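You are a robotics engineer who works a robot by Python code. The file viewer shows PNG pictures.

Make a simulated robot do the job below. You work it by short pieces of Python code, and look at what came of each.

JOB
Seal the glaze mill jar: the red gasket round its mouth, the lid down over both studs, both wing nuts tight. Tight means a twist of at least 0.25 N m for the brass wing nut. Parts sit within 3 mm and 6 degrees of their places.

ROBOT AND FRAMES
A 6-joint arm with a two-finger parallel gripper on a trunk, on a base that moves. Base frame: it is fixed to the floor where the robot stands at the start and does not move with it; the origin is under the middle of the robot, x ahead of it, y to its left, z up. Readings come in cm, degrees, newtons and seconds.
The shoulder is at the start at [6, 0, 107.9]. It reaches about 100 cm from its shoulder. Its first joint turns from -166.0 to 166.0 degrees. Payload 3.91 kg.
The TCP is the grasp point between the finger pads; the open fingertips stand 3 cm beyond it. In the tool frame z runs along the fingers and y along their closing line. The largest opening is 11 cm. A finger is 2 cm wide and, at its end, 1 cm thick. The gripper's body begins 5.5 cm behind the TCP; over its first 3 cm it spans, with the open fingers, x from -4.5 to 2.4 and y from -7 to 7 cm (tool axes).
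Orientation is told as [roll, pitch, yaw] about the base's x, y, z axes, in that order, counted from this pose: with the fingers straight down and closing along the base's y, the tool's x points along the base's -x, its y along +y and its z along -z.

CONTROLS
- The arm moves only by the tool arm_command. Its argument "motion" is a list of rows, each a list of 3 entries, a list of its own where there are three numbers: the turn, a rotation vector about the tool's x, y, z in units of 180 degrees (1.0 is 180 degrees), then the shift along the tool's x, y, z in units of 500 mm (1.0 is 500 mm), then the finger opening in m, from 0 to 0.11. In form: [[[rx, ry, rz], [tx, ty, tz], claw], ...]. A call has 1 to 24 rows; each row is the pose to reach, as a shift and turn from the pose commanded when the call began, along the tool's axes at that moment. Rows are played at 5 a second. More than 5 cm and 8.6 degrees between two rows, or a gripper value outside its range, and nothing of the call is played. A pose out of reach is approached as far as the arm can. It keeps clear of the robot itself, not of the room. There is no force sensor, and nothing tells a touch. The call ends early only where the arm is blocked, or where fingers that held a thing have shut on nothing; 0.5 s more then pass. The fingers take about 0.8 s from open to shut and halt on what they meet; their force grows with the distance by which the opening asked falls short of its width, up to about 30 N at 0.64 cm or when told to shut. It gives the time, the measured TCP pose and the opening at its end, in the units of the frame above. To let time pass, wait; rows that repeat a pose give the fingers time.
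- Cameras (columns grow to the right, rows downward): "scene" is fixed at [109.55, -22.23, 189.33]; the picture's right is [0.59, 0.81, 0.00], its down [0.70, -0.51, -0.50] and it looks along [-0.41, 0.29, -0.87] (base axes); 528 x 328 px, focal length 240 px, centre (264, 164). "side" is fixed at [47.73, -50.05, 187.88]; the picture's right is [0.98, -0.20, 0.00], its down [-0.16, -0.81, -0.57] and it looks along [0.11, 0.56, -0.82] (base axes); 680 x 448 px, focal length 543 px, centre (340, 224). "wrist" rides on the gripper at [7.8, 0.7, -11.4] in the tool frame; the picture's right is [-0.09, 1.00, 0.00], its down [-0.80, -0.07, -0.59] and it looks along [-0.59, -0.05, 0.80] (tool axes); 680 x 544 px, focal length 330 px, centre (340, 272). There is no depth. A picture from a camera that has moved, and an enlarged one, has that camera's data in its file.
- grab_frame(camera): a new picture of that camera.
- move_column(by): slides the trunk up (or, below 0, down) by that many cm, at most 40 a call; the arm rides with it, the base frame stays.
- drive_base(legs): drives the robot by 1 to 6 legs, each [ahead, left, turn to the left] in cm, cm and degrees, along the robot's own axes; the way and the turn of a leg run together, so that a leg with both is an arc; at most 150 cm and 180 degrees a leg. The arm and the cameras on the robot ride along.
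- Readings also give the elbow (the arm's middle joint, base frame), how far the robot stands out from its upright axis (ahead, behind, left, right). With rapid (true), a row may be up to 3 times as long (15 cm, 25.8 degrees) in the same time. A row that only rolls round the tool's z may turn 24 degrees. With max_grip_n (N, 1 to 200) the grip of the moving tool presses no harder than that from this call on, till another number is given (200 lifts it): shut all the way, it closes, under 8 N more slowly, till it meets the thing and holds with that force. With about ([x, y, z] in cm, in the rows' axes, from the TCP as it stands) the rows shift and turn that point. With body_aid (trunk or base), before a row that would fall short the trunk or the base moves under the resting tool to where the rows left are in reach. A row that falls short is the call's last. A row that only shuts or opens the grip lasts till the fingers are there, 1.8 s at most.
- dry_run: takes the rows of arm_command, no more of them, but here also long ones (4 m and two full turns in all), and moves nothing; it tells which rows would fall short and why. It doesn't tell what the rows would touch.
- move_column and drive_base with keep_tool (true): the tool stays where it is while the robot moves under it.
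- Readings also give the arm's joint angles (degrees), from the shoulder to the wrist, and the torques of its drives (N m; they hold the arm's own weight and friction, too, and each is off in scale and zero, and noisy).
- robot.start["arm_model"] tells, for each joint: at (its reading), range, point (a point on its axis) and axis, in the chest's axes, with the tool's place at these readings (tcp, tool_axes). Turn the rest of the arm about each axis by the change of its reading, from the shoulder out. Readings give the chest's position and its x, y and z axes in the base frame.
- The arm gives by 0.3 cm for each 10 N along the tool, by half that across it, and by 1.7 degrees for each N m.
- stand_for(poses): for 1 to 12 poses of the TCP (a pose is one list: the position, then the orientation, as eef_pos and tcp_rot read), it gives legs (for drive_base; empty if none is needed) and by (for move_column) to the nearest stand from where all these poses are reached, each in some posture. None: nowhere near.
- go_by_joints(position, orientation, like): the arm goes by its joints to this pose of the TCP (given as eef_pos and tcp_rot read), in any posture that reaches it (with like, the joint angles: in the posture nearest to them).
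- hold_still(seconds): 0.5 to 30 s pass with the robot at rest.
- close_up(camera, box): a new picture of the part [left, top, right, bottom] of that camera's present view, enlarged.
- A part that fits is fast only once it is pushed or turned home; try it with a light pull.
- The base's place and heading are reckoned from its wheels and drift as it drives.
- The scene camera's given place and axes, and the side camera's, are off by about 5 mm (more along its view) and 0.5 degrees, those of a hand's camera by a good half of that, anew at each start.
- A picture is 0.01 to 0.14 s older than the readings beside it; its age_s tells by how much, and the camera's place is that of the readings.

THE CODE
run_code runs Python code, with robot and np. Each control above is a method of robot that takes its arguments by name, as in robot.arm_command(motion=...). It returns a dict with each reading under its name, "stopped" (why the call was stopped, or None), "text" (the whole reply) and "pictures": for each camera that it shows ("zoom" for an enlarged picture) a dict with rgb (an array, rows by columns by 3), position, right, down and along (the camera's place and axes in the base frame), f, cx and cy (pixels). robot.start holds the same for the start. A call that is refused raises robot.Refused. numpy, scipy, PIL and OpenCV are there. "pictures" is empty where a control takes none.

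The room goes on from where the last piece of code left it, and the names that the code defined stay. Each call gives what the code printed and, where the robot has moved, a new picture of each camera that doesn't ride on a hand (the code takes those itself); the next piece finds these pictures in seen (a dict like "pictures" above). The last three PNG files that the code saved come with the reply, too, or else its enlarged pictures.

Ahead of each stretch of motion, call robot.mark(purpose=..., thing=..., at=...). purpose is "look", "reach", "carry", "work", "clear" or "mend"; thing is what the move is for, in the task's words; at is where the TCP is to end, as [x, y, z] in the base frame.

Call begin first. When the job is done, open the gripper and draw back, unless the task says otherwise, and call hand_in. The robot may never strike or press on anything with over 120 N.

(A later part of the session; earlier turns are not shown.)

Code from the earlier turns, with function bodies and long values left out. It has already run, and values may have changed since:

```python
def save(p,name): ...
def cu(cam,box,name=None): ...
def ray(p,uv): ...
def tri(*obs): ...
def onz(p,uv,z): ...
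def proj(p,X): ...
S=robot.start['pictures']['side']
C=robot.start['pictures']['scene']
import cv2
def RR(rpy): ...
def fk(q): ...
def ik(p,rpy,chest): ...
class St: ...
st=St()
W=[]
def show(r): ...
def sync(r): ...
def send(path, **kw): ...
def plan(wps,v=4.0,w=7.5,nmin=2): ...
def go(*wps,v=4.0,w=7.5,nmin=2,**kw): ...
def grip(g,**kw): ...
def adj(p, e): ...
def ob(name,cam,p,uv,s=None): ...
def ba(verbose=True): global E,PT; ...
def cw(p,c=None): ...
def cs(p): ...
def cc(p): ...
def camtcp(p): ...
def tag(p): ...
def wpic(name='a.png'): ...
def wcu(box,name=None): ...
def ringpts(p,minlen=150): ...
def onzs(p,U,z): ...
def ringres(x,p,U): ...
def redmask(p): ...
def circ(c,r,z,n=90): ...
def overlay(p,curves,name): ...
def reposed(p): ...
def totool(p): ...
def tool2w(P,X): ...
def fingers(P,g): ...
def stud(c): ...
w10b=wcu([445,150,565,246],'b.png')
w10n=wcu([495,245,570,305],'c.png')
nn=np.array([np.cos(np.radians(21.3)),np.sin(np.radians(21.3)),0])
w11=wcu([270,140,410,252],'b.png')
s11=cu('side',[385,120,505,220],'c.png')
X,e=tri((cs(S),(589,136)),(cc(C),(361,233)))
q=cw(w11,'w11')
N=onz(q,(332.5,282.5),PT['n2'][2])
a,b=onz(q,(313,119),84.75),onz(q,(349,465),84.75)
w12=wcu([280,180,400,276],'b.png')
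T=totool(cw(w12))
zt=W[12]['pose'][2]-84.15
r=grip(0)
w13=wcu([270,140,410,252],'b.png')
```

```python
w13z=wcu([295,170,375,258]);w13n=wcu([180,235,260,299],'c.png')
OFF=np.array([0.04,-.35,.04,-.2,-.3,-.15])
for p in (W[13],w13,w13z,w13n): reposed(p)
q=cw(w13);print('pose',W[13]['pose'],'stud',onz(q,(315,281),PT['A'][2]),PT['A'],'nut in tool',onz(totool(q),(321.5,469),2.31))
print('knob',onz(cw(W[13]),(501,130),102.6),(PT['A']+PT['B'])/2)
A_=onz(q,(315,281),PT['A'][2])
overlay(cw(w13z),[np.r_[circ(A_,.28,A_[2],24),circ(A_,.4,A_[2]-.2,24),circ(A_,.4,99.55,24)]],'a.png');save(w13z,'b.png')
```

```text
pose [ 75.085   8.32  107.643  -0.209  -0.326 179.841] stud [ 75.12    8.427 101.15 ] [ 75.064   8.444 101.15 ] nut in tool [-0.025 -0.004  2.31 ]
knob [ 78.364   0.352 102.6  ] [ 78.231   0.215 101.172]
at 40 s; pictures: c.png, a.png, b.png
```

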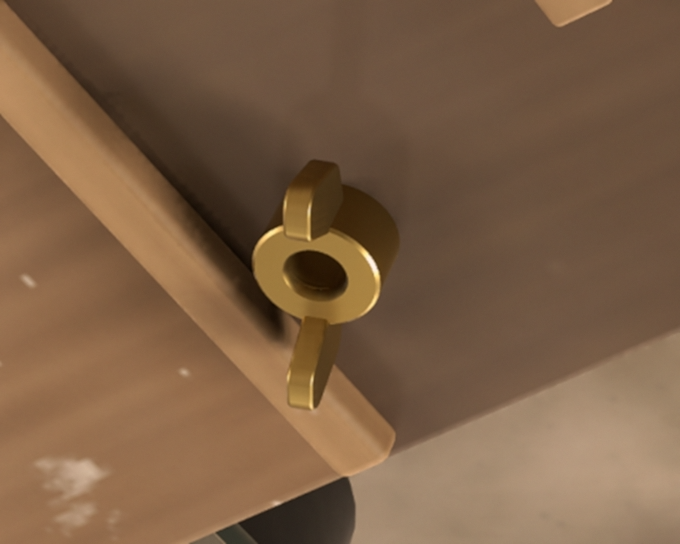

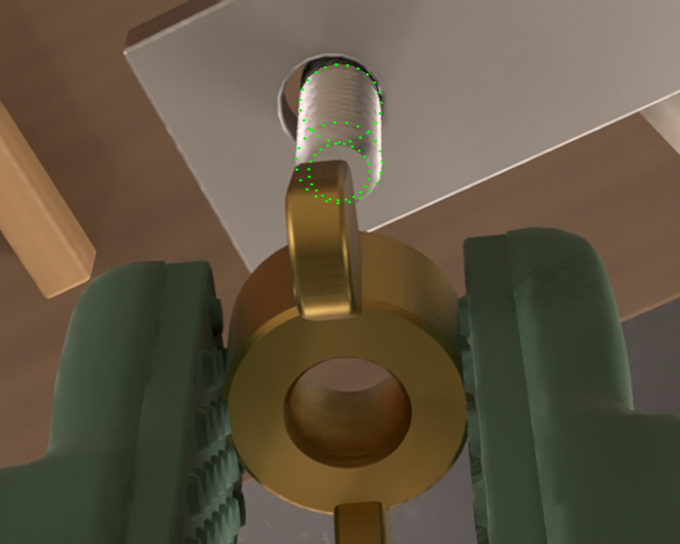

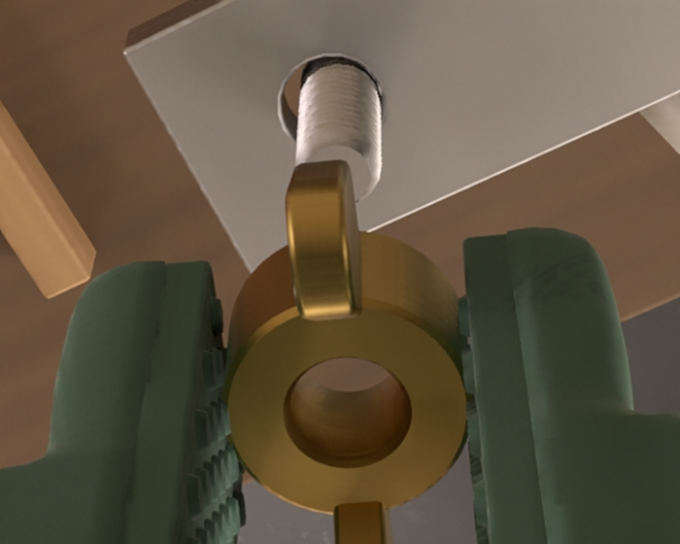

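```python
robot.mark(purpose='carry',thing='brass wing nut',at=[75.09,8.43,104.2])
r=send([[75.06,8.82,z,0,0,180,0] for z in(106.6,105.6,105.0,104.65,104.35,104.1)])
wpic();w14=wcu([280,180,400,276],'b.png');s14=cu('side',[370,175,470,255],'c.png')
```

```text
t 41.2 pos [75.09, 8.48, 104.3] rot [-0.1, -0.4, 179.7] gap 1.79 stopped None
  q [-18.1, 32.7, 0.0, 86.5, 0.2, 61.0, -161.8] tau [-1.16, -21.76, 0.33, -10.5, -0.65, -0.24, -0.3] chest [21.53, -0.1, 107.96]
W 14 cmd [ 75.06   8.82 104.1    0.     0.   180.  ] camtcp [ 75.06    8.432 104.164] [ -0.093  -0.319 179.756]
at 41 s; pictures: scene, side, a.png, b.png, c.png
```

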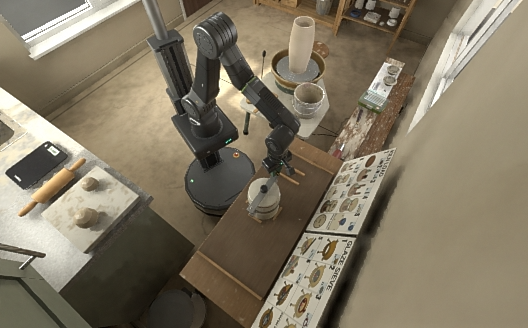

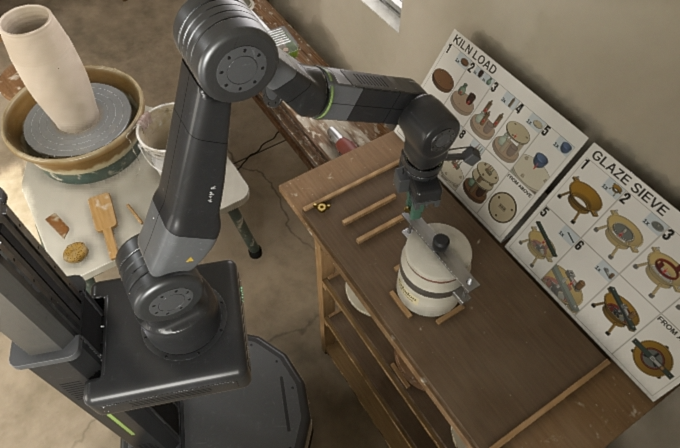

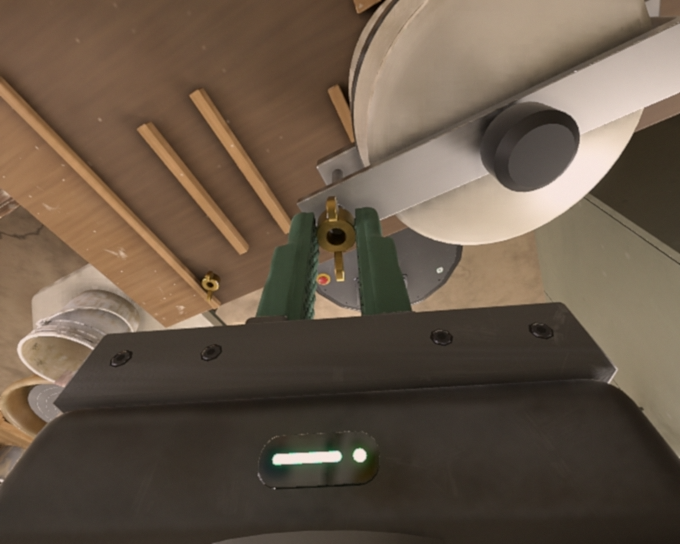

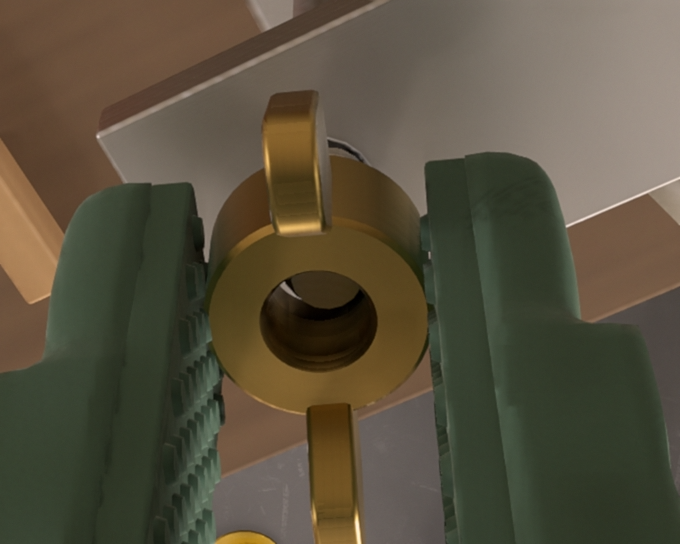

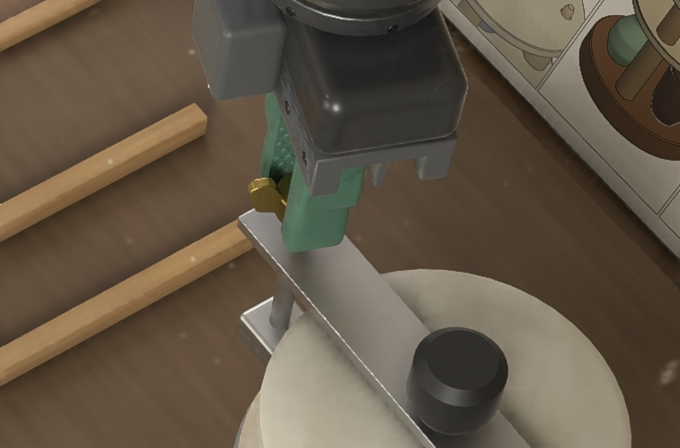

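```python
robot.mark(purpose='carry',thing='brass wing nut',at=[75.09,8.42,103.7])
r=send([[75.06,8.77,z,0,0,180,0] for z in(103.85,103.6)])
if r['joint torques'][3]<-9.7: r=send([[75.06,8.77,z,0,0,180,0] for z in(103.4,103.2)])
wpic(None);w15=wcu([280,180,400,276],'b.png')
```

```text
t 41.8 pos [75.14, 8.56, 103.57] rot [-0.1, -0.5, 179.7] gap 1.79 stopped None
  q [-18.1, 33.3, 0.0, 86.7, 0.3, 60.5, -161.8] tau [-0.49, -21.8, 0.37, -11.24, -0.66, -0.89, -0.34] chest [21.5, -0.1, 107.96]
t 42.4 pos [75.03, 8.51, 103.46] rot [0.0, -0.5, 179.7] gap 1.79 stopped None
  q [-18.0, 33.5, 0.0, 86.8, 0.2, 60.1, -161.9] tau [-0.1, -19.59, 0.27, -10.18, -0.46, -0.92, -0.37] chest [21.48, -0.1, 107.97]
W 15 cmd [ 75.06   8.77 103.2    0.     0.   180.  ] camtcp [ 75.064   8.358 103.37 ] [ -0.     -0.443 179.796]
at 42 s; pictures: scene, side, b.png
```

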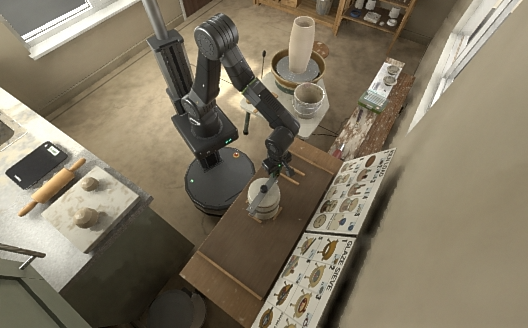

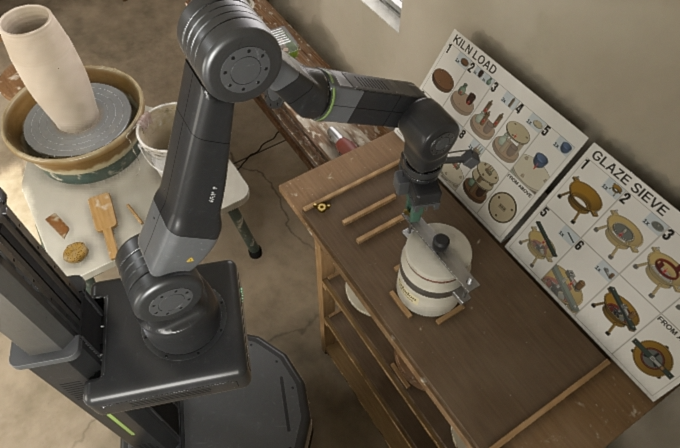

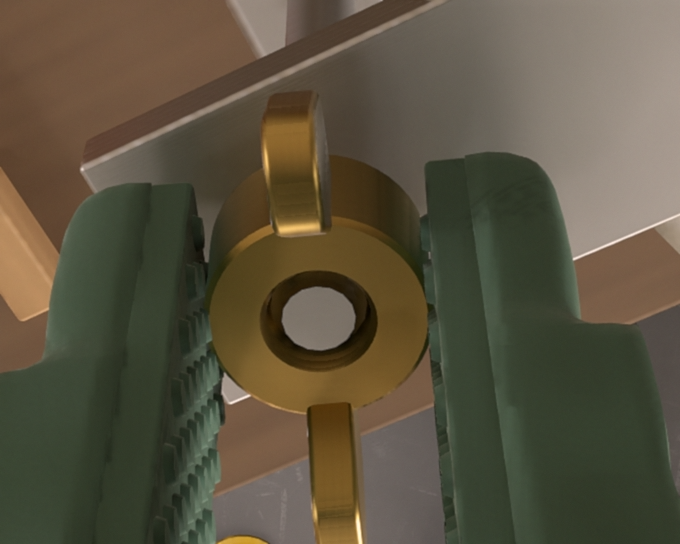

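```python
def turn(d,dz=0,dxy=(0,0),step=8.4,g=0):
    n=int(np.ceil(abs(d)/step));p0=st.p.copy();y0=st.rpy[2]
    return send([[p0[0]+dxy[0]*k/n,p0[1]+dxy[1]*k/n,p0[2]+dz*k/n,0,0,y0-d*k/n,g] for k in range(1,n+1)])
T0=-.32
robot.mark(purpose='work',thing='brass wing nut',at=[75.08,8.43,103.1])
r=turn(100,-.08,(-.05,-.02))
if abs(r['joint torques'][6]-T0)<.15: r=turn(80,-.06)
wpic();w16=wcu([280,180,400,276],'b.png');s16=cu('side',[385,195,505,310],'c.png')
```

```text
t 45.2 pos [75.05, 8.55, 103.41] rot [0.0, -0.3, 80.1] gap 1.79 stopped None
  q [-18.1, 33.3, 0.0, 87.2, 0.2, 59.4, -62.3] tau [-0.57, -18.2, 0.24, -7.22, -0.32, -0.08, -0.28] chest [21.51, -0.1, 107.96]
t 47.5 pos [75.05, 8.46, 103.47] rot [0.0, -0.2, 0.3] gap 1.79 stopped None
  q [-18.1, 33.3, 0.0, 87.2, 0.0, 59.3, 17.6] tau [-0.51, -18.42, 0.07, -7.58, -0.32, -0.1, -0.31] chest [21.51, -0.1, 107.96]
W 16 cmd [ 75.01   8.75 103.06   0.     0.     0.  ] camtcp [ 75.081   8.463 103.338] [-0.052  0.015  0.395]
at 47 s; pictures: scene, side, a.png, b.png, c.png
```

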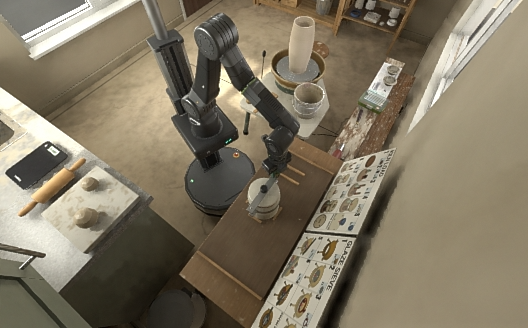

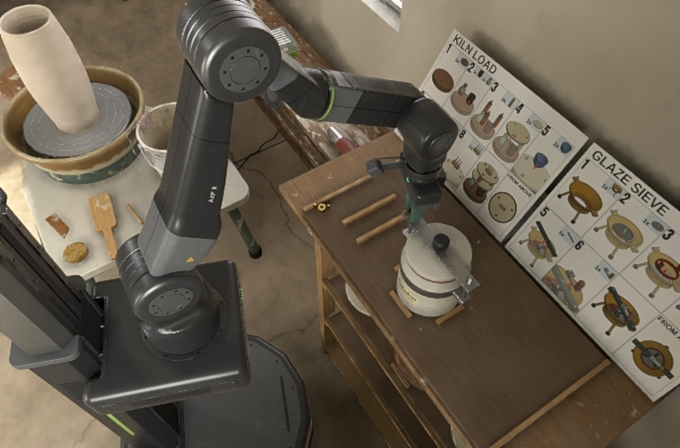

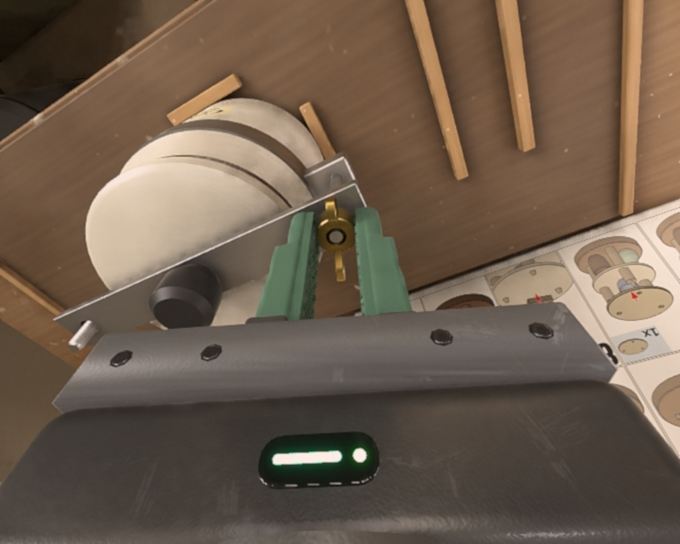

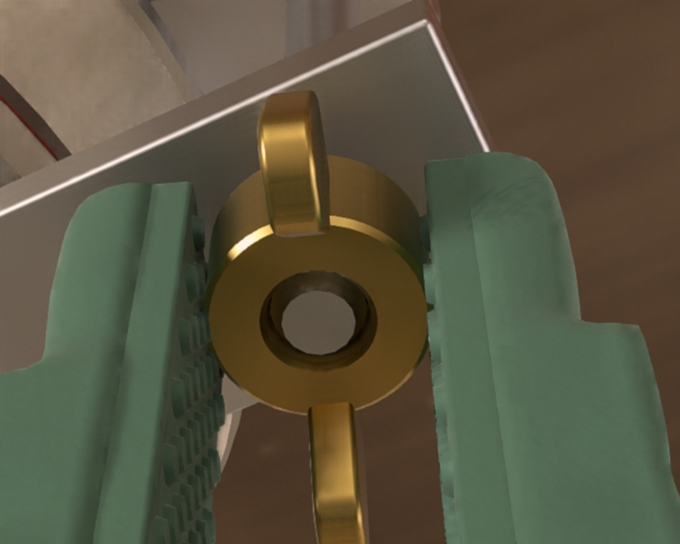

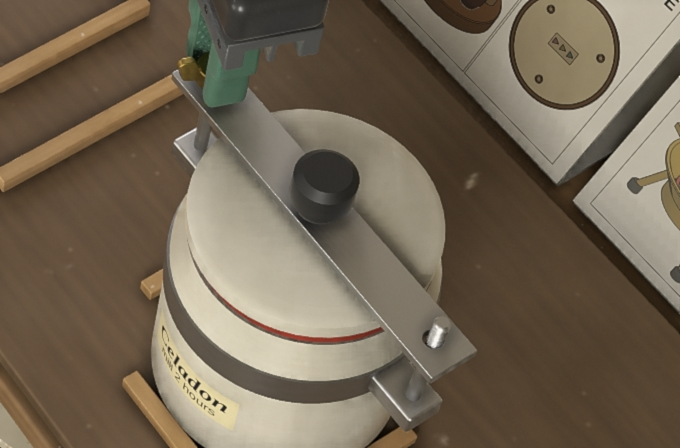

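```python
robot.mark(purpose='work',thing='brass wing nut',at=[75.08,8.43,103.2])
r=turn(95,+.08)
if abs(r['joint torques'][6]-T0)<.15: r=turn(55,0)
wpic();w17=wcu([280,180,400,276],'b.png');s17=cu('side',[385,195,505,310],'c.png')
```

```text
t 50.2 pos [75.0, 8.43, 103.44] rot [0.0, -0.2, -95.0] gap 1.79 stopped None
  q [-18.2, 33.3, 0.0, 87.3, -0.2, 59.4, 113.3] tau [-3.07, -20.46, 0.05, -8.17, 0.02, -0.26, -0.37] chest [21.53, -0.14, 107.96]
t 51.9 pos [75.13, 8.47, 103.3] rot [0.0, -0.1, -150.1] gap 1.78 stopped None
  q [-18.2, 33.3, 0.0, 87.3, -0.1, 59.4, 168.2] tau [-0.08, -21.46, 0.34, -8.37, -0.47, 0.23, -0.32] chest [21.53, -0.09, 107.96]
W 17 cmd [  75.01    8.75  103.14    0.      0.   -150.  ] camtcp [ 75.118   8.48  103.241] [   0.046   -0.092 -149.967]
at 52 s; pictures: scene, side, a.png, b.png, c.png
```

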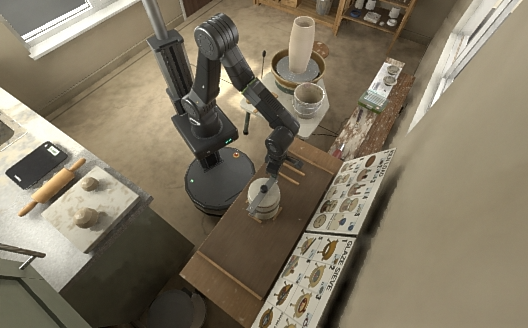

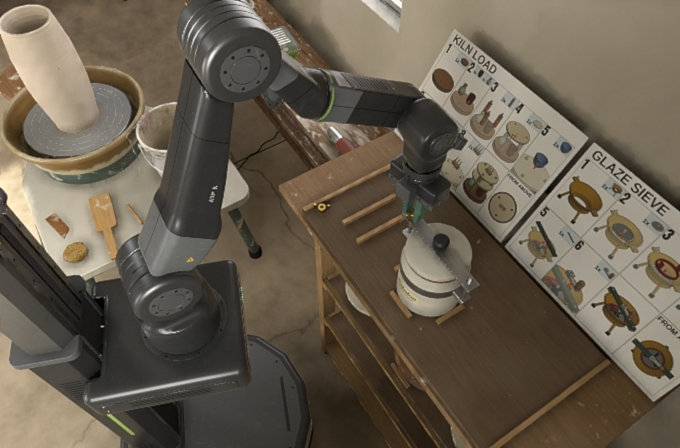

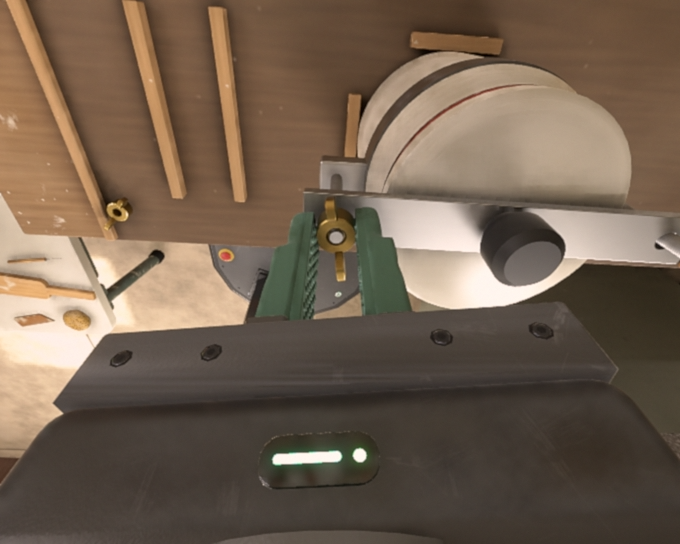

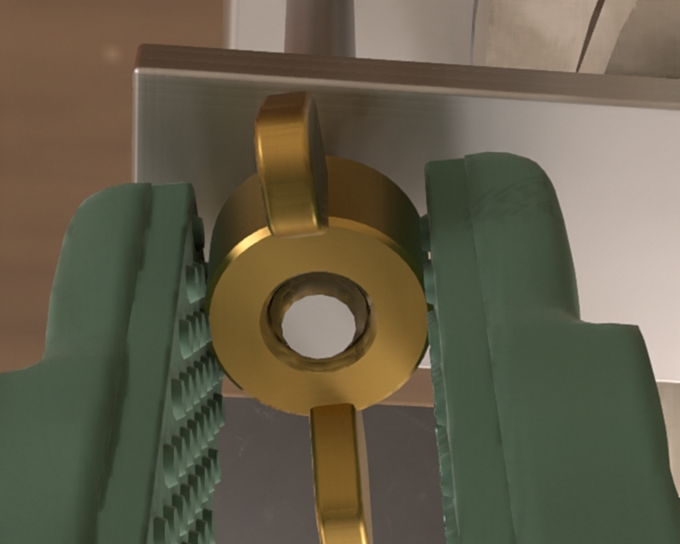

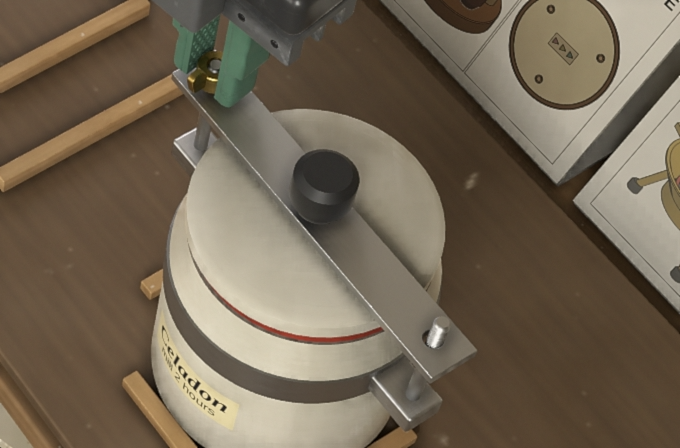

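```python
def wind(d,g):
    n=int(np.ceil(abs(d)/22))+1;wt=np.ones(n);wt[0]=wt[-1]=.5;u=np.cumsum(wt)/wt.sum();y0=st.rpy[2];p0=st.p.copy()
    return send([[*p0,0,0,y0+d*k,g] for k in u])
robot.mark(purpose='work',thing='brass wing nut',at=[75.08,8.43,103.2])
send([[75.01,8.77,103.22,0,0,-150,5.6]])
wind(334,5.6)
wpic(None);wcu([280,180,400,276],'a.png')
r=grip(0);wcu([280,180,400,276],'b.png')
for k in range(2):
    r=turn(50,-.04)
    if abs(r['joint torques'][6]-T0)>.15: break
wpic(None);w18=wcu([280,180,400,276],'c.png')
```

```text
t 52.8 pos [75.12, 8.62, 103.32] rot [0.0, -0.2, -150.1] gap 5.55 stopped None
  q [-18.3, 33.4, 0.0, 87.2, -0.1, 59.6, 168.3] tau [0.16, -21.9, 0.42, -9.97, -0.7, -0.05, -0.32] chest [21.54, -0.08, 107.96]
t 56.7 pos [75.02, 8.47, 103.36] rot [0.1, -0.3, -175.8] gap 5.55 stopped None
  q [-18.2, 33.5, 0.0, 87.2, 0.0, 59.6, -166.2] tau [-0.41, -21.9, 0.25, -9.64, -0.7, -0.16, -0.32] chest [21.54, -0.08, 107.96]
W 18 cmd [ 75.01   8.77 103.22   0.     0.   184.  ] camtcp [ 75.115   8.515 103.306] [   0.009   -0.337 -175.678]
t 57.6 pos [75.19, 8.37, 103.23] rot [0.0, -0.3, -175.9] gap 1.68 stopped None
  q [-18.1, 33.5, 0.0, 87.2, 0.2, 59.5, -166.3] tau [-1.25, -22.36, 0.12, -10.22, -0.47, 0.01, -0.31] chest [21.55, -0.1, 107.96]
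t 59.2 pos [75.17, 8.36, 103.21] rot [-0.2, -0.2, 133.8] gap 1.68 stopped None
  q [-18.0, 33.4, 0.0, 87.4, 0.3, 59.1, -116.1] tau [-0.56, -20.93, 0.33, -8.08, -0.46, 0.32, -0.33] chest [21.54, -0.09, 107.96]
t 60.9 pos [75.16, 8.38, 103.2] rot [-0.1, 0.2, 83.8] gap 1.7 stopped None
  q [-18.2, 33.4, 0.0, 87.4, -0.2, 59.2, -65.5] tau [-0.62, -21.68, 0.25, -8.86, -0.41, 0.64, -0.28] chest [21.58, -0.09, 107.95]
W 19 cmd [ 75.01   8.77 103.14   0.     0.    84.  ] camtcp [ 75.157   8.487 103.129] [ 0.007  0.223 83.75 ]
at 61 s; pictures: scene, side, a.png, b.png, c.png
```

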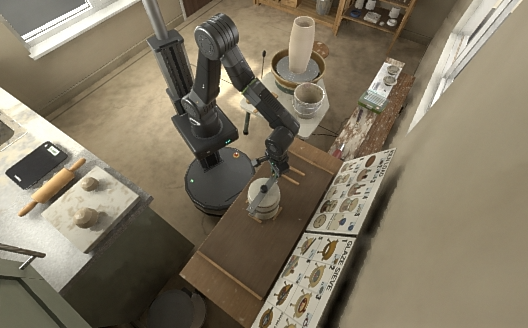

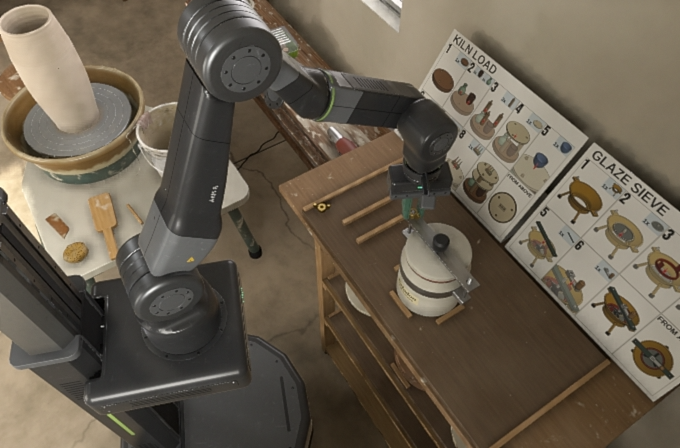

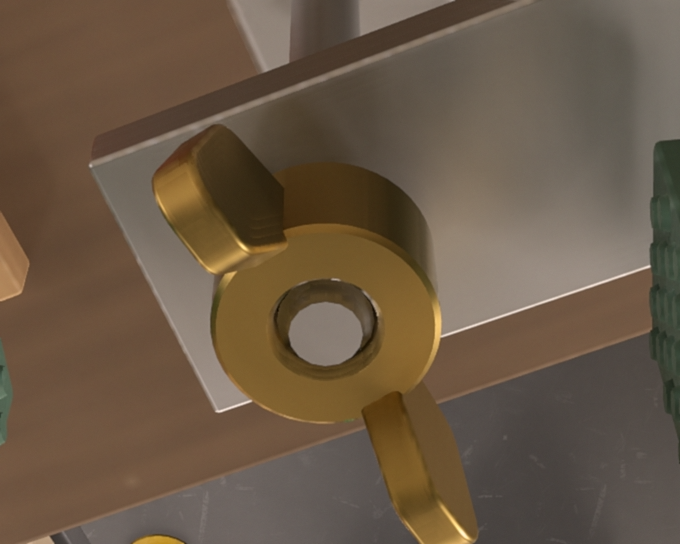

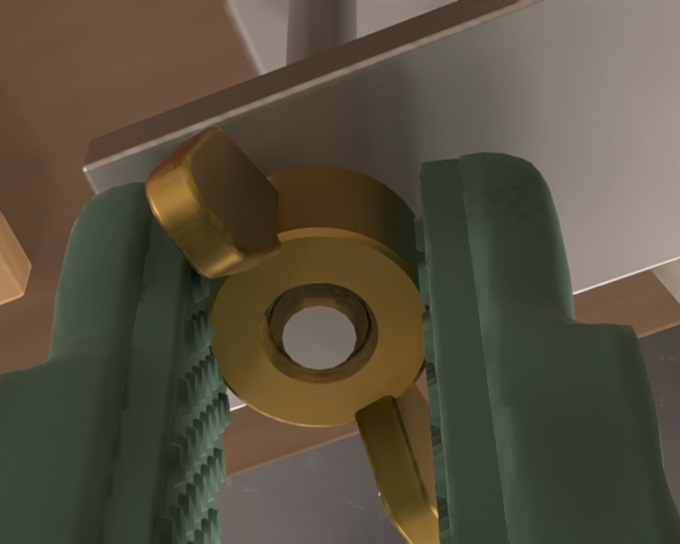

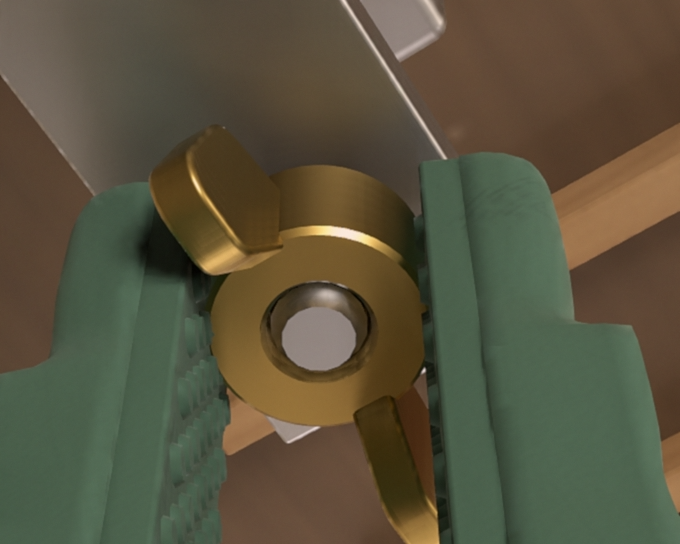

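```python
robot.mark(purpose='work',thing='brass wing nut',at=[75.08,8.43,103.1])
for k in range(5):
    r=turn(46.8,-.012)
    if abs(r['joint torques'][6]-T0)>.15 or r['stopped']: break
wpic();w20=wcu([280,180,400,276],'b.png');s20=cu('side',[385,195,505,310],'c.png')
```

```text
t 62.4 pos [75.16, 8.38, 103.18] rot [0.0, 0.1, 37.1] gap 1.7 stopped None
  q [-18.1, 33.5, 0.0, 87.4, -0.1, 59.2, -19.0] tau [-0.76, -21.21, 0.41, -7.61, -0.47, 0.21, -0.32] chest [21.54, -0.09, 107.96]
t 63.9 pos [75.13, 8.48, 103.2] rot [0.0, 0.1, -9.8] gap 1.7 stopped None
  q [-18.1, 33.4, 0.0, 87.4, 0.0, 59.2, 27.8] tau [-0.58, -22.57, 0.25, -9.17, -0.54, 0.14, -0.31] chest [21.56, -0.09, 107.96]
t 65.4 pos [75.13, 8.48, 103.19] rot [-0.1, 0.1, -56.6] gap 1.7 stopped None
  q [-18.1, 33.5, 0.0, 87.4, 0.0, 59.2, 74.6] tau [-0.71, -20.34, 0.16, -8.08, -0.4, 0.27, -0.35] chest [21.54, -0.09, 107.96]
t 66.9 pos [75.13, 8.48, 103.17] rot [-0.2, 0.0, -103.3] gap 1.7 stopped None
  q [-18.2, 33.4, 0.0, 87.5, 0.1, 59.1, 121.3] tau [-1.79, -23.0, 0.11, -7.89, -0.1, 0.96, -0.33] chest [21.58, -0.13, 107.92]
t 68.4 pos [75.11, 8.48, 103.15] rot [0.1, 0.2, -150.2] gap 1.7 stopped None
  q [-18.2, 33.3, 0.0, 87.7, 0.0, 58.7, 168.3] tau [-1.98, -21.3, 0.28, -6.75, -0.08, 0.76, -0.3] chest [21.54, -0.13, 107.92]
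W 20 cmd [  75.01    8.77  103.08    0.      0.   -150.  ] camtcp [ 75.158   8.482 103.058] [   0.128    0.225 -150.17 ]
at 68 s; pictures: scene, side, a.png, b.png, c.png
```

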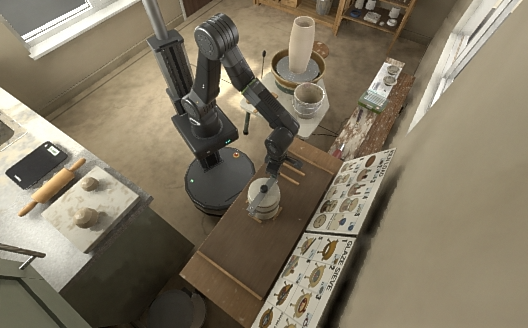

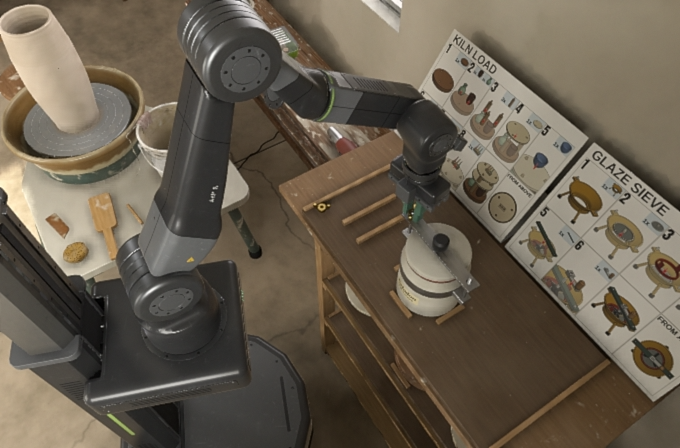

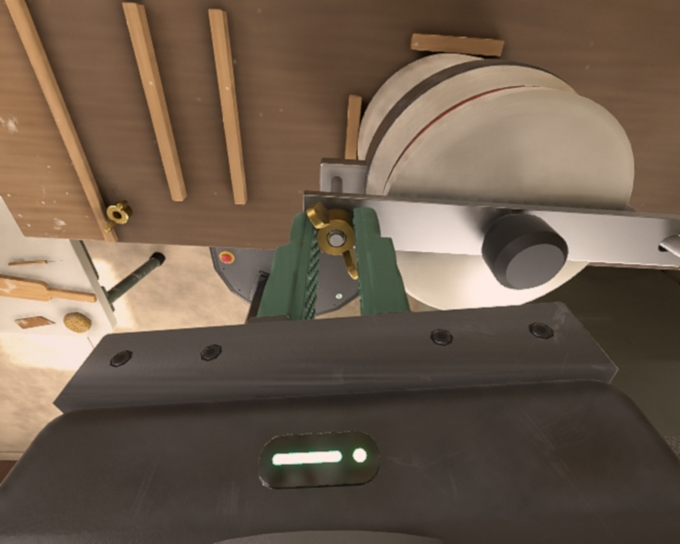

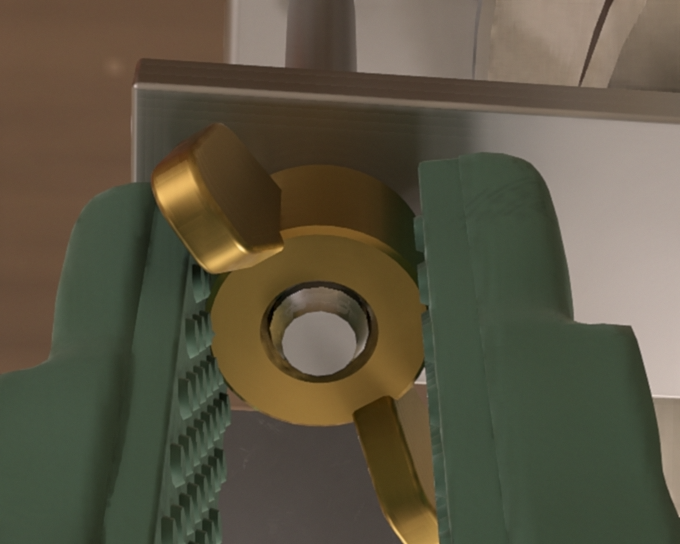

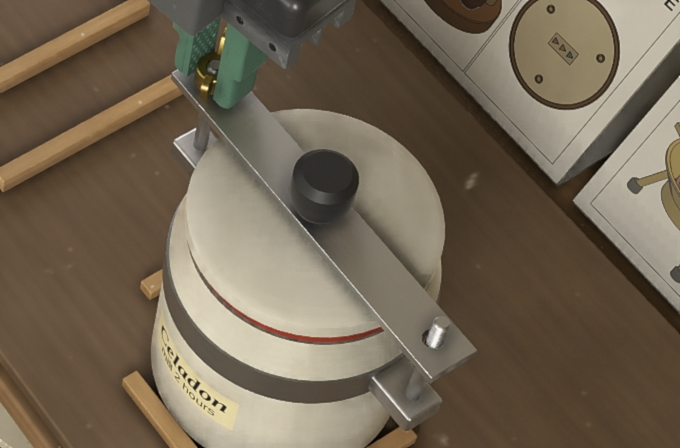

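```python
robot.mark(purpose='work',thing='brass wing nut',at=[75.08,8.45,103.3])
send([[75.02,8.74,103.3,0,0,-150,5.6]])
wind(299,5.6)
wpic(None);w21=wcu([270,180,410,292],'a.png');s21=cu('side',[390,200,440,233],'c.png')
r=grip(0)
assert r['finger_gap']>3.5
for k in range(6):
    r=turn(49.8,-.017)
    if abs(r['joint torques'][6]-T0)>.15 or r['stopped'] or r['finger_gap']<3.5: break
wpic(None);w22=wcu([270,180,410,292],'b.png')
```

```text
t 69.1 pos [75.05, 8.43, 103.37] rot [0.0, 0.1, -150.3] gap 5.59 stopped None
  q [-18.2, 33.2, 0.0, 87.5, 0.0, 59.2, 168.3] tau [0.28, -21.7, 0.17, -10.0, -0.69, 0.04, -0.36] chest [21.52, -0.06, 107.75]
t 72.6 pos [74.97, 8.51, 103.25] rot [0.1, -0.2, 149.2] gap 5.59 stopped None
  q [-18.2, 33.3, 0.0, 87.3, 0.1, 59.6, -131.2] tau [0.02, -22.02, 0.3, -9.34, -0.7, -0.17, -0.31] chest [21.52, -0.06, 107.75]
W 21 cmd [ 75.02   8.74 103.3    0.     0.   149.  ] camtcp [ 74.896   8.431 103.17 ] [  0.264  -0.165 149.2  ]
t 73.8 pos [75.01, 8.53, 103.3] rot [0.2, -0.3, 148.8] gap 4.05 stopped None
  q [-18.1, 33.3, 0.0, 87.3, 0.1, 59.7, -130.8] tau [-0.5, -22.73, 0.13, -9.16, -0.57, 0.31, -0.35] chest [21.55, -0.07, 107.75]
t 75.4 pos [75.05, 8.55, 103.28] rot [0.3, 0.0, 99.0] gap 4.05 stopped None
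  q [-18.1, 33.4, 0.0, 87.2, 0.1, 59.5, -81.1] tau [0.92, -22.18, 0.27, -10.72, -0.88, -0.16, -0.35] chest [21.51, -0.04, 107.75]
t 76.9 pos [75.06, 8.5, 103.35] rot [0.2, 0.0, 49.4] gap 4.05 stopped None
  q [-18.1, 33.3, 0.0, 87.3, 0.1, 59.4, -31.5] tau [-0.55, -22.34, 0.06, -9.33, -0.49, 0.44, -0.29] chest [21.56, -0.07, 107.75]
t 78.7 pos [75.08, 8.45, 103.34] rot [0.2, 0.0, -0.8] gap 4.05 stopped None
  q [-18.1, 33.3, 0.0, 87.4, 0.2, 59.2, 18.6] tau [-0.35, -22.15, 0.15, -9.01, -0.57, 0.41, -0.34] chest [21.56, -0.07, 107.75]
t 80.2 pos [75.15, 8.35, 103.34] rot [0.2, 0.0, -50.4] gap 4.05 stopped None
  q [-18.1, 33.3, 0.0, 87.5, 0.0, 59.0, 68.3] tau [-0.74, -20.69, 0.12, -8.4, -0.25, 0.6, -0.36] chest [21.54, -0.07, 107.75]
t 81.9 pos [75.1, 8.35, 103.32] rot [0.1, -0.1, -100.3] gap 4.05 stopped None
  q [-18.2, 33.3, 0.0, 87.5, -0.2, 59.0, 118.4] tau [-1.96, -21.99, 0.21, -10.53, -0.28, -0.06, -0.28] chest [21.52, -0.1, 107.75]
t 83.6 pos [75.04, 8.3, 103.25] rot [0.2, -0.1, -150.2] gap 4.05 stopped None
  q [-18.2, 33.3, 0.0, 87.5, -0.2, 59.1, 168.3] tau [-1.86, -22.26, 0.28, -10.93, -0.31, -0.3, -0.3] chest [21.52, -0.1, 107.75]
W 22 cmd [  75.02     8.74   103.198    0.       0.    -149.8  ] camtcp [ 74.971   8.293 103.109] [   0.081   -0.07  -150.035]
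at 84 s; pictures: scene, side, a.png, c.png, b.png
```

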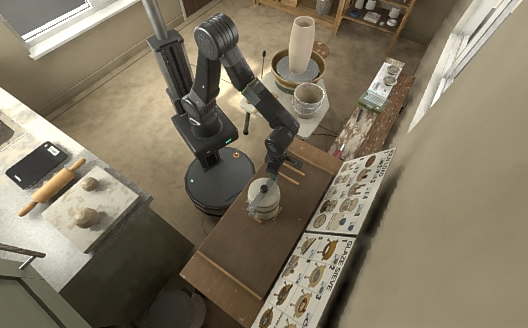

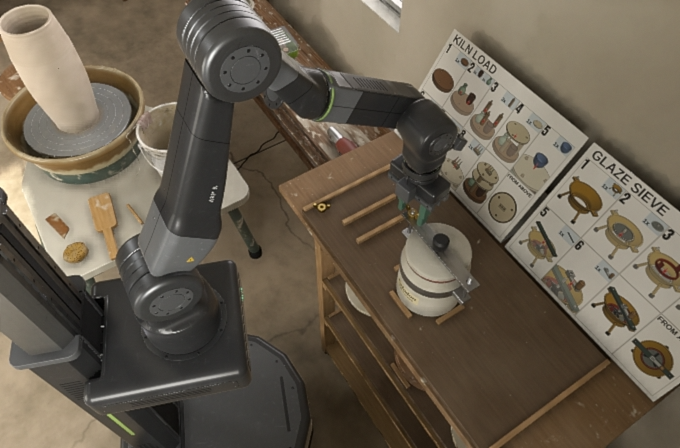

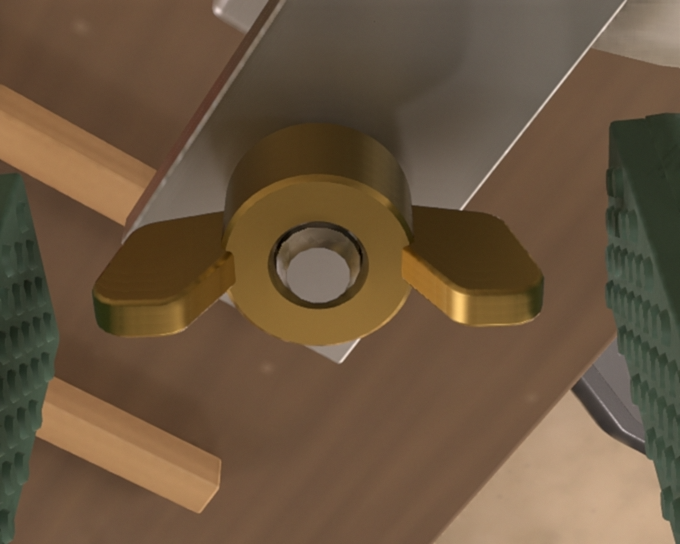

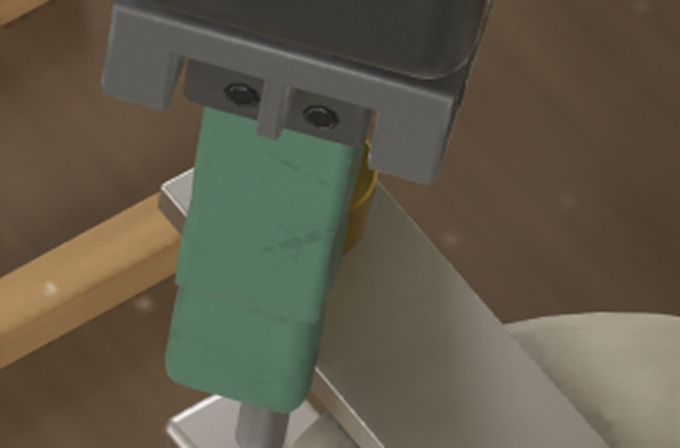

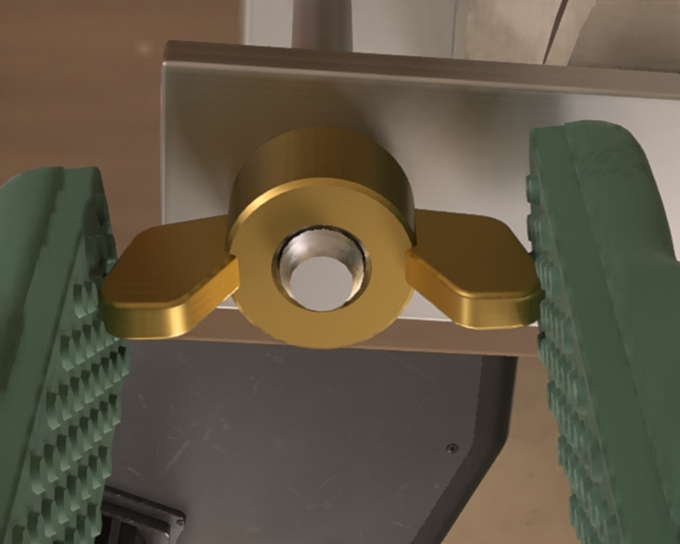

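```python
OFF=np.array([0.0,-.4,-.02,.15,-.1,-.3])
for p in (W[22],w22): reposed(p)
q=cw(w22);A_=onz(q,(321,284),101.15);print(A_)
from scipy.optimize import brentq
def zfor(q,c,r,v,top=True): return brentq(lambda z:(proj(q,circ(c,r,z))[:,1].min() if top else proj(q,circ(c,r,z))[:,1].max())-v,95,104)
print('hub top',zfor(q,A_,.94,177),zfor(q,A_,.9,348,False),'hub bottom',zfor(q,A_,.94,127))
print('bar corner',tri((q,(164,62)),(cw(w10b,'w10'),(511,415))),tri((cw(w13),(148,186)),(cw(w10b,'w10'),(511,415))))
s22=cu('side',[380,190,450,236],'a.png');c22=cu('scene',[262,165,292,190],'b.png')
```

```text
[ 75.047   8.336 101.15 ]
hub top 100.788381090747 100.87978998785745 hub bottom 99.71820444357229
bar corner (array([75.803, 10.386, 99.575]), array([0.041, 0.041])) (array([75.814, 10.459, 99.498]), array([0.023, 0.023]))
at 84 s; pictures: a.png, b.png
```

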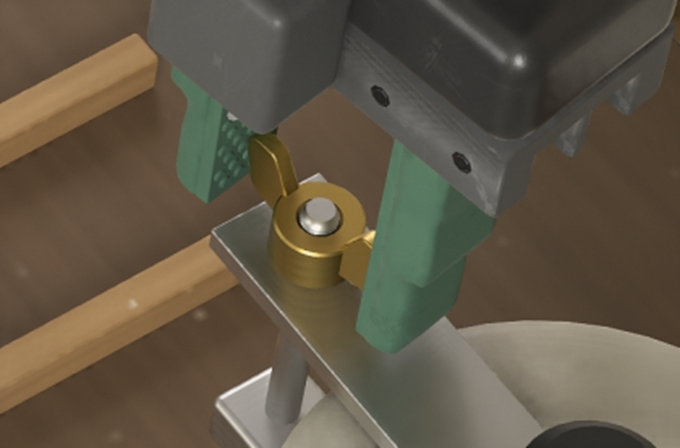

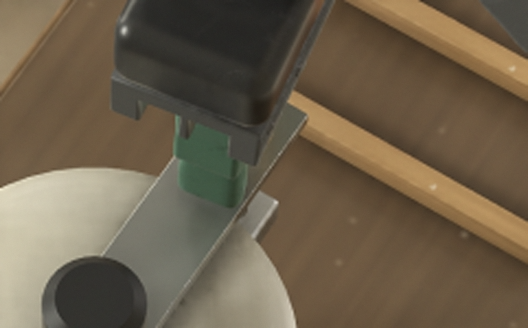

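```python
robot.mark(purpose='work',thing='brass wing nut',at=[75.08,8.45,103.1])
send([[75.03,8.73,103.17,0,0,-149.8,5.6]])
wind(294.8,5.6)
r=grip(0);wcu([270,180,410,292],'a.png')
for k in range(6):
    r=turn(49.2,-.017)
    if abs(r['joint torques'][6]-T0)>.13 or r['stopped'] or r['finger_gap']>1.95: break
wpic(None);w23=wcu([270,180,410,292],'b.png');s23=cu('side',[385,195,505,310],'c.png')
```

```text
t 84.3 pos [75.17, 8.6, 103.17] rot [0.2, -0.1, -150.2] gap 5.67 stopped None
  q [-18.3, 33.4, 0.0, 87.4, -0.2, 59.1, 168.4] tau [0.39, -21.81, 0.31, -9.87, -0.69, 0.03, -0.34] chest [21.52, -0.06, 107.75]
t 87.9 pos [75.07, 8.54, 103.21] rot [0.2, -0.2, 145.0] gap 5.67 stopped None
  q [-18.0, 33.6, 0.0, 87.1, 0.2, 59.6, -127.2] tau [-0.71, -21.68, 0.39, -9.43, -0.68, -0.11, -0.3] chest [21.52, -0.06, 107.75]
t 89.1 pos [75.09, 8.47, 103.18] rot [0.1, -0.1, 144.9] gap 1.7 stopped None
  q [-18.1, 33.5, 0.0, 87.4, 0.2, 59.3, -127.1] tau [0.93, -22.52, 0.4, -10.45, -0.98, -0.25, -0.34] chest [21.51, -0.04, 107.75]
t 90.7 pos [75.14, 8.45, 103.16] rot [0.0, -0.2, 95.7] gap 1.7 stopped None
  q [-18.1, 33.5, 0.0, 87.4, 0.2, 59.1, -77.9] tau [1.42, -22.11, 0.28, -11.11, -0.97, -0.31, -0.27] chest [21.51, -0.05, 107.75]
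t 92.3 pos [75.07, 8.55, 103.23] rot [-0.1, -0.1, 46.3] gap 1.7 stopped None
  q [-18.1, 33.4, 0.0, 87.5, 0.1, 58.9, -28.4] tau [-0.63, -22.92, 0.35, -9.32, -0.76, -0.02, -0.37] chest [21.54, -0.07, 107.75]
t 93.8 pos [75.07, 8.55, 103.21] rot [-0.1, -0.1, -2.7] gap 1.7 stopped None
  q [-18.2, 33.4, 0.0, 87.6, -0.1, 58.9, 20.8] tau [-0.38, -22.81, 0.16, -9.01, -0.42, 0.18, -0.34] chest [21.55, -0.07, 107.75]
t 95.7 pos [75.07, 8.53, 103.19] rot [0.1, 0.0, -51.9] gap 1.7 stopped None
  q [-18.2, 33.4, 0.0, 87.6, -0.1, 58.9, 70.0] tau [-0.62, -24.61, 0.28, -10.62, -0.74, 0.35, -0.3] chest [21.56, -0.06, 107.75]
t 97.3 pos [75.06, 8.53, 103.18] rot [-0.1, 0.0, -101.3] gap 1.7 stopped None
  q [-18.1, 33.4, 0.0, 87.6, 0.0, 59.0, 119.3] tau [-0.54, -24.77, 0.16, -10.86, -0.6, 0.11, -0.31] chest [21.57, -0.07, 107.75]
t 98.8 pos [75.11, 8.36, 103.2] rot [0.1, 0.0, -150.3] gap 1.7 stopped None
  q [-18.2, 33.4, 0.0, 87.6, -0.2, 58.9, 168.4] tau [-0.92, -24.24, 0.33, -10.43, -0.71, 0.32, -0.31] chest [21.57, -0.07, 107.75]
W 23 cmd [  75.03     8.73   103.068    0.       0.    -150.2  ] camtcp [ 75.08    8.365 103.152] [   0.179   -0.1   -150.13 ]
at 99 s; pictures: scene, side, a.png, b.png, c.png
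```

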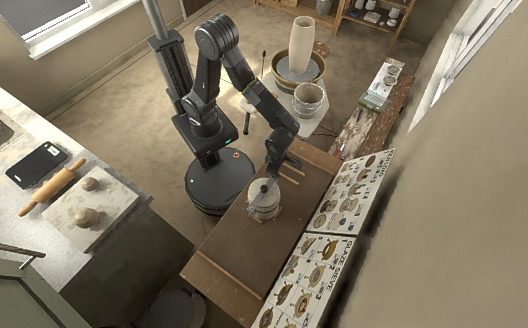

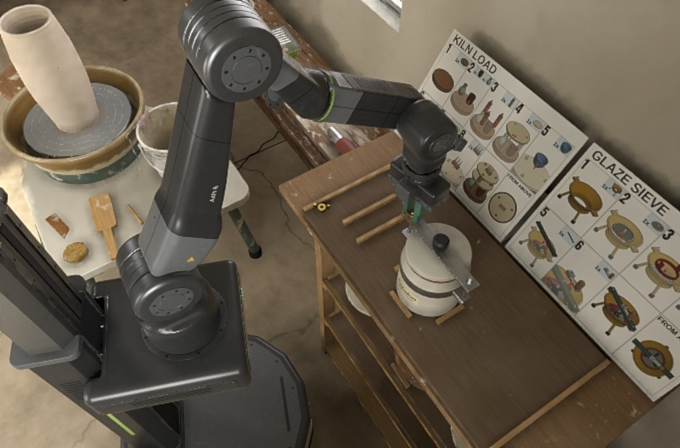

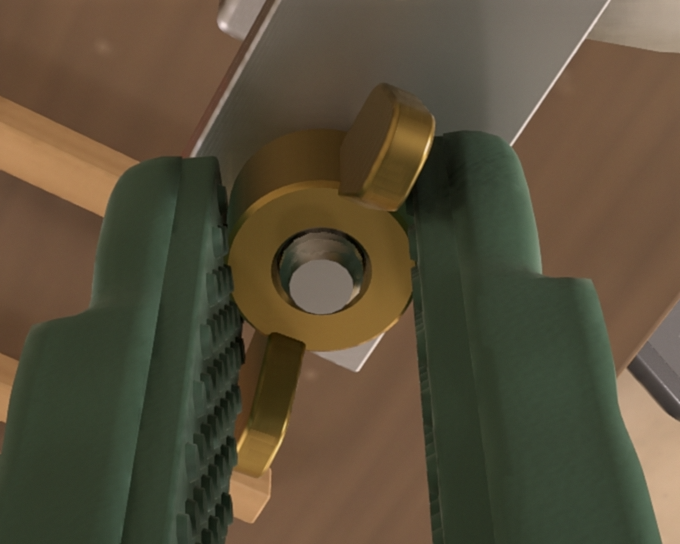

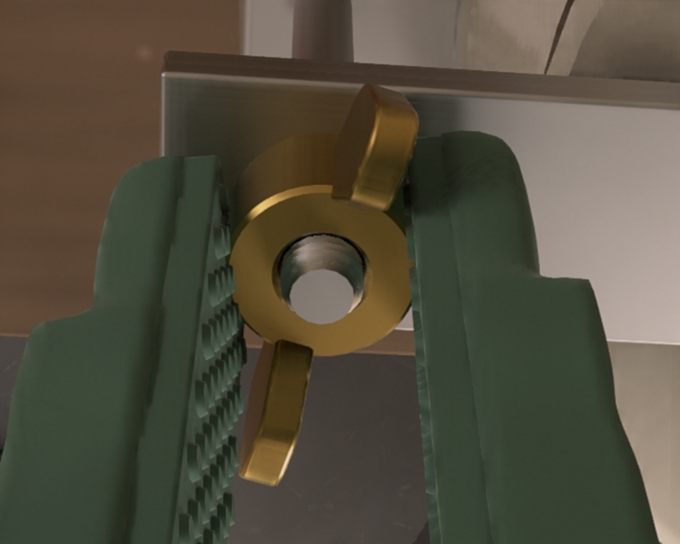

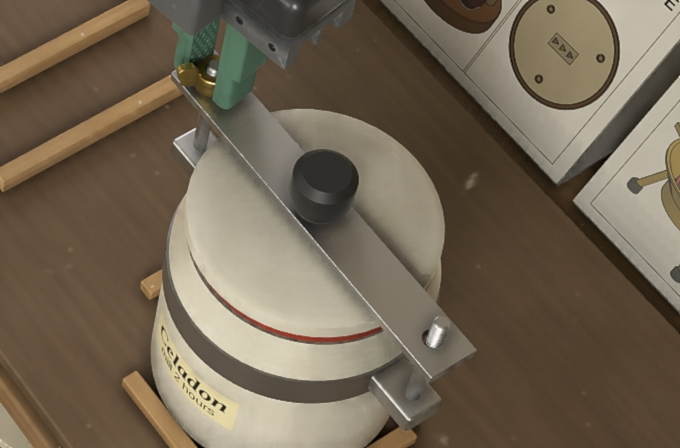

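```python
def shift(a,b,c,h=22):
    g=lambda p:cv2.GaussianBlur(cv2.cvtColor(p['rgb'],cv2.COLOR_RGB2GRAY),(0,0),1)
    n,s_,e=cv2.calcOpticalFlowPyrLK(g(a),g(b),np.float32([[c]]),None,winSize=(2*h+1,2*h+1),maxLevel=1);return n[0,0]-c
for nm,c in dict(barB=(465,352),barB2=(432,375),studB=(438,327),knob=(326,160),lidedge=(300,340),lug=(395,385),lugA=(180,146),barA=(177,78),cleat=(135,380)).items():
    print(nm,shift(s17,s20,c,10),shift(s20,s23,c,10))
s23z=cu('side',[380,190,450,236],'a.png');w23b=wcu([480,140,680,300],'b.png')
for nm,c in dict(knob=(530,262),barB=(660,240),lug=(330,165),barA=(310,197),cleat=(420,42)).items(): print(nm,shift(W[17],W[20],c,8),shift(W[20],W[23],c,8))
```

```text
barB [-0.151 -0.055] [-0.361 -0.241]
barB2 [-0.162 -0.127] [-0.284 -0.242]
studB [-0.248 -0.082] [-0.152 -0.066]
knob [-0.278 -0.077] [-0.43 -0.11]
lidedge [ 0.149 -0.061] [-0.381 -0.124]
lug [-0.204 -0.089] [-0.18  -0.092]
lugA [-0.295 -0.041] [-0.228  0.027]
barA [-0.448  0.278] [-1.047 -0.285]
cleat [-0.147 -0.039] [-0.082 -0.06 ]
knob [-3.098  6.314] [ 3.32  -1.405]
barB [3.515 2.28 ] [0.921 0.109]
lug [-1.301  2.256] [ 1.11  -0.361]
barA [24.155 -7.433] [-0.063  8.305]
cleat [0.959 1.841] [-0.064 -1.465]
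at 99 s; pictures: a.png, b.png
```

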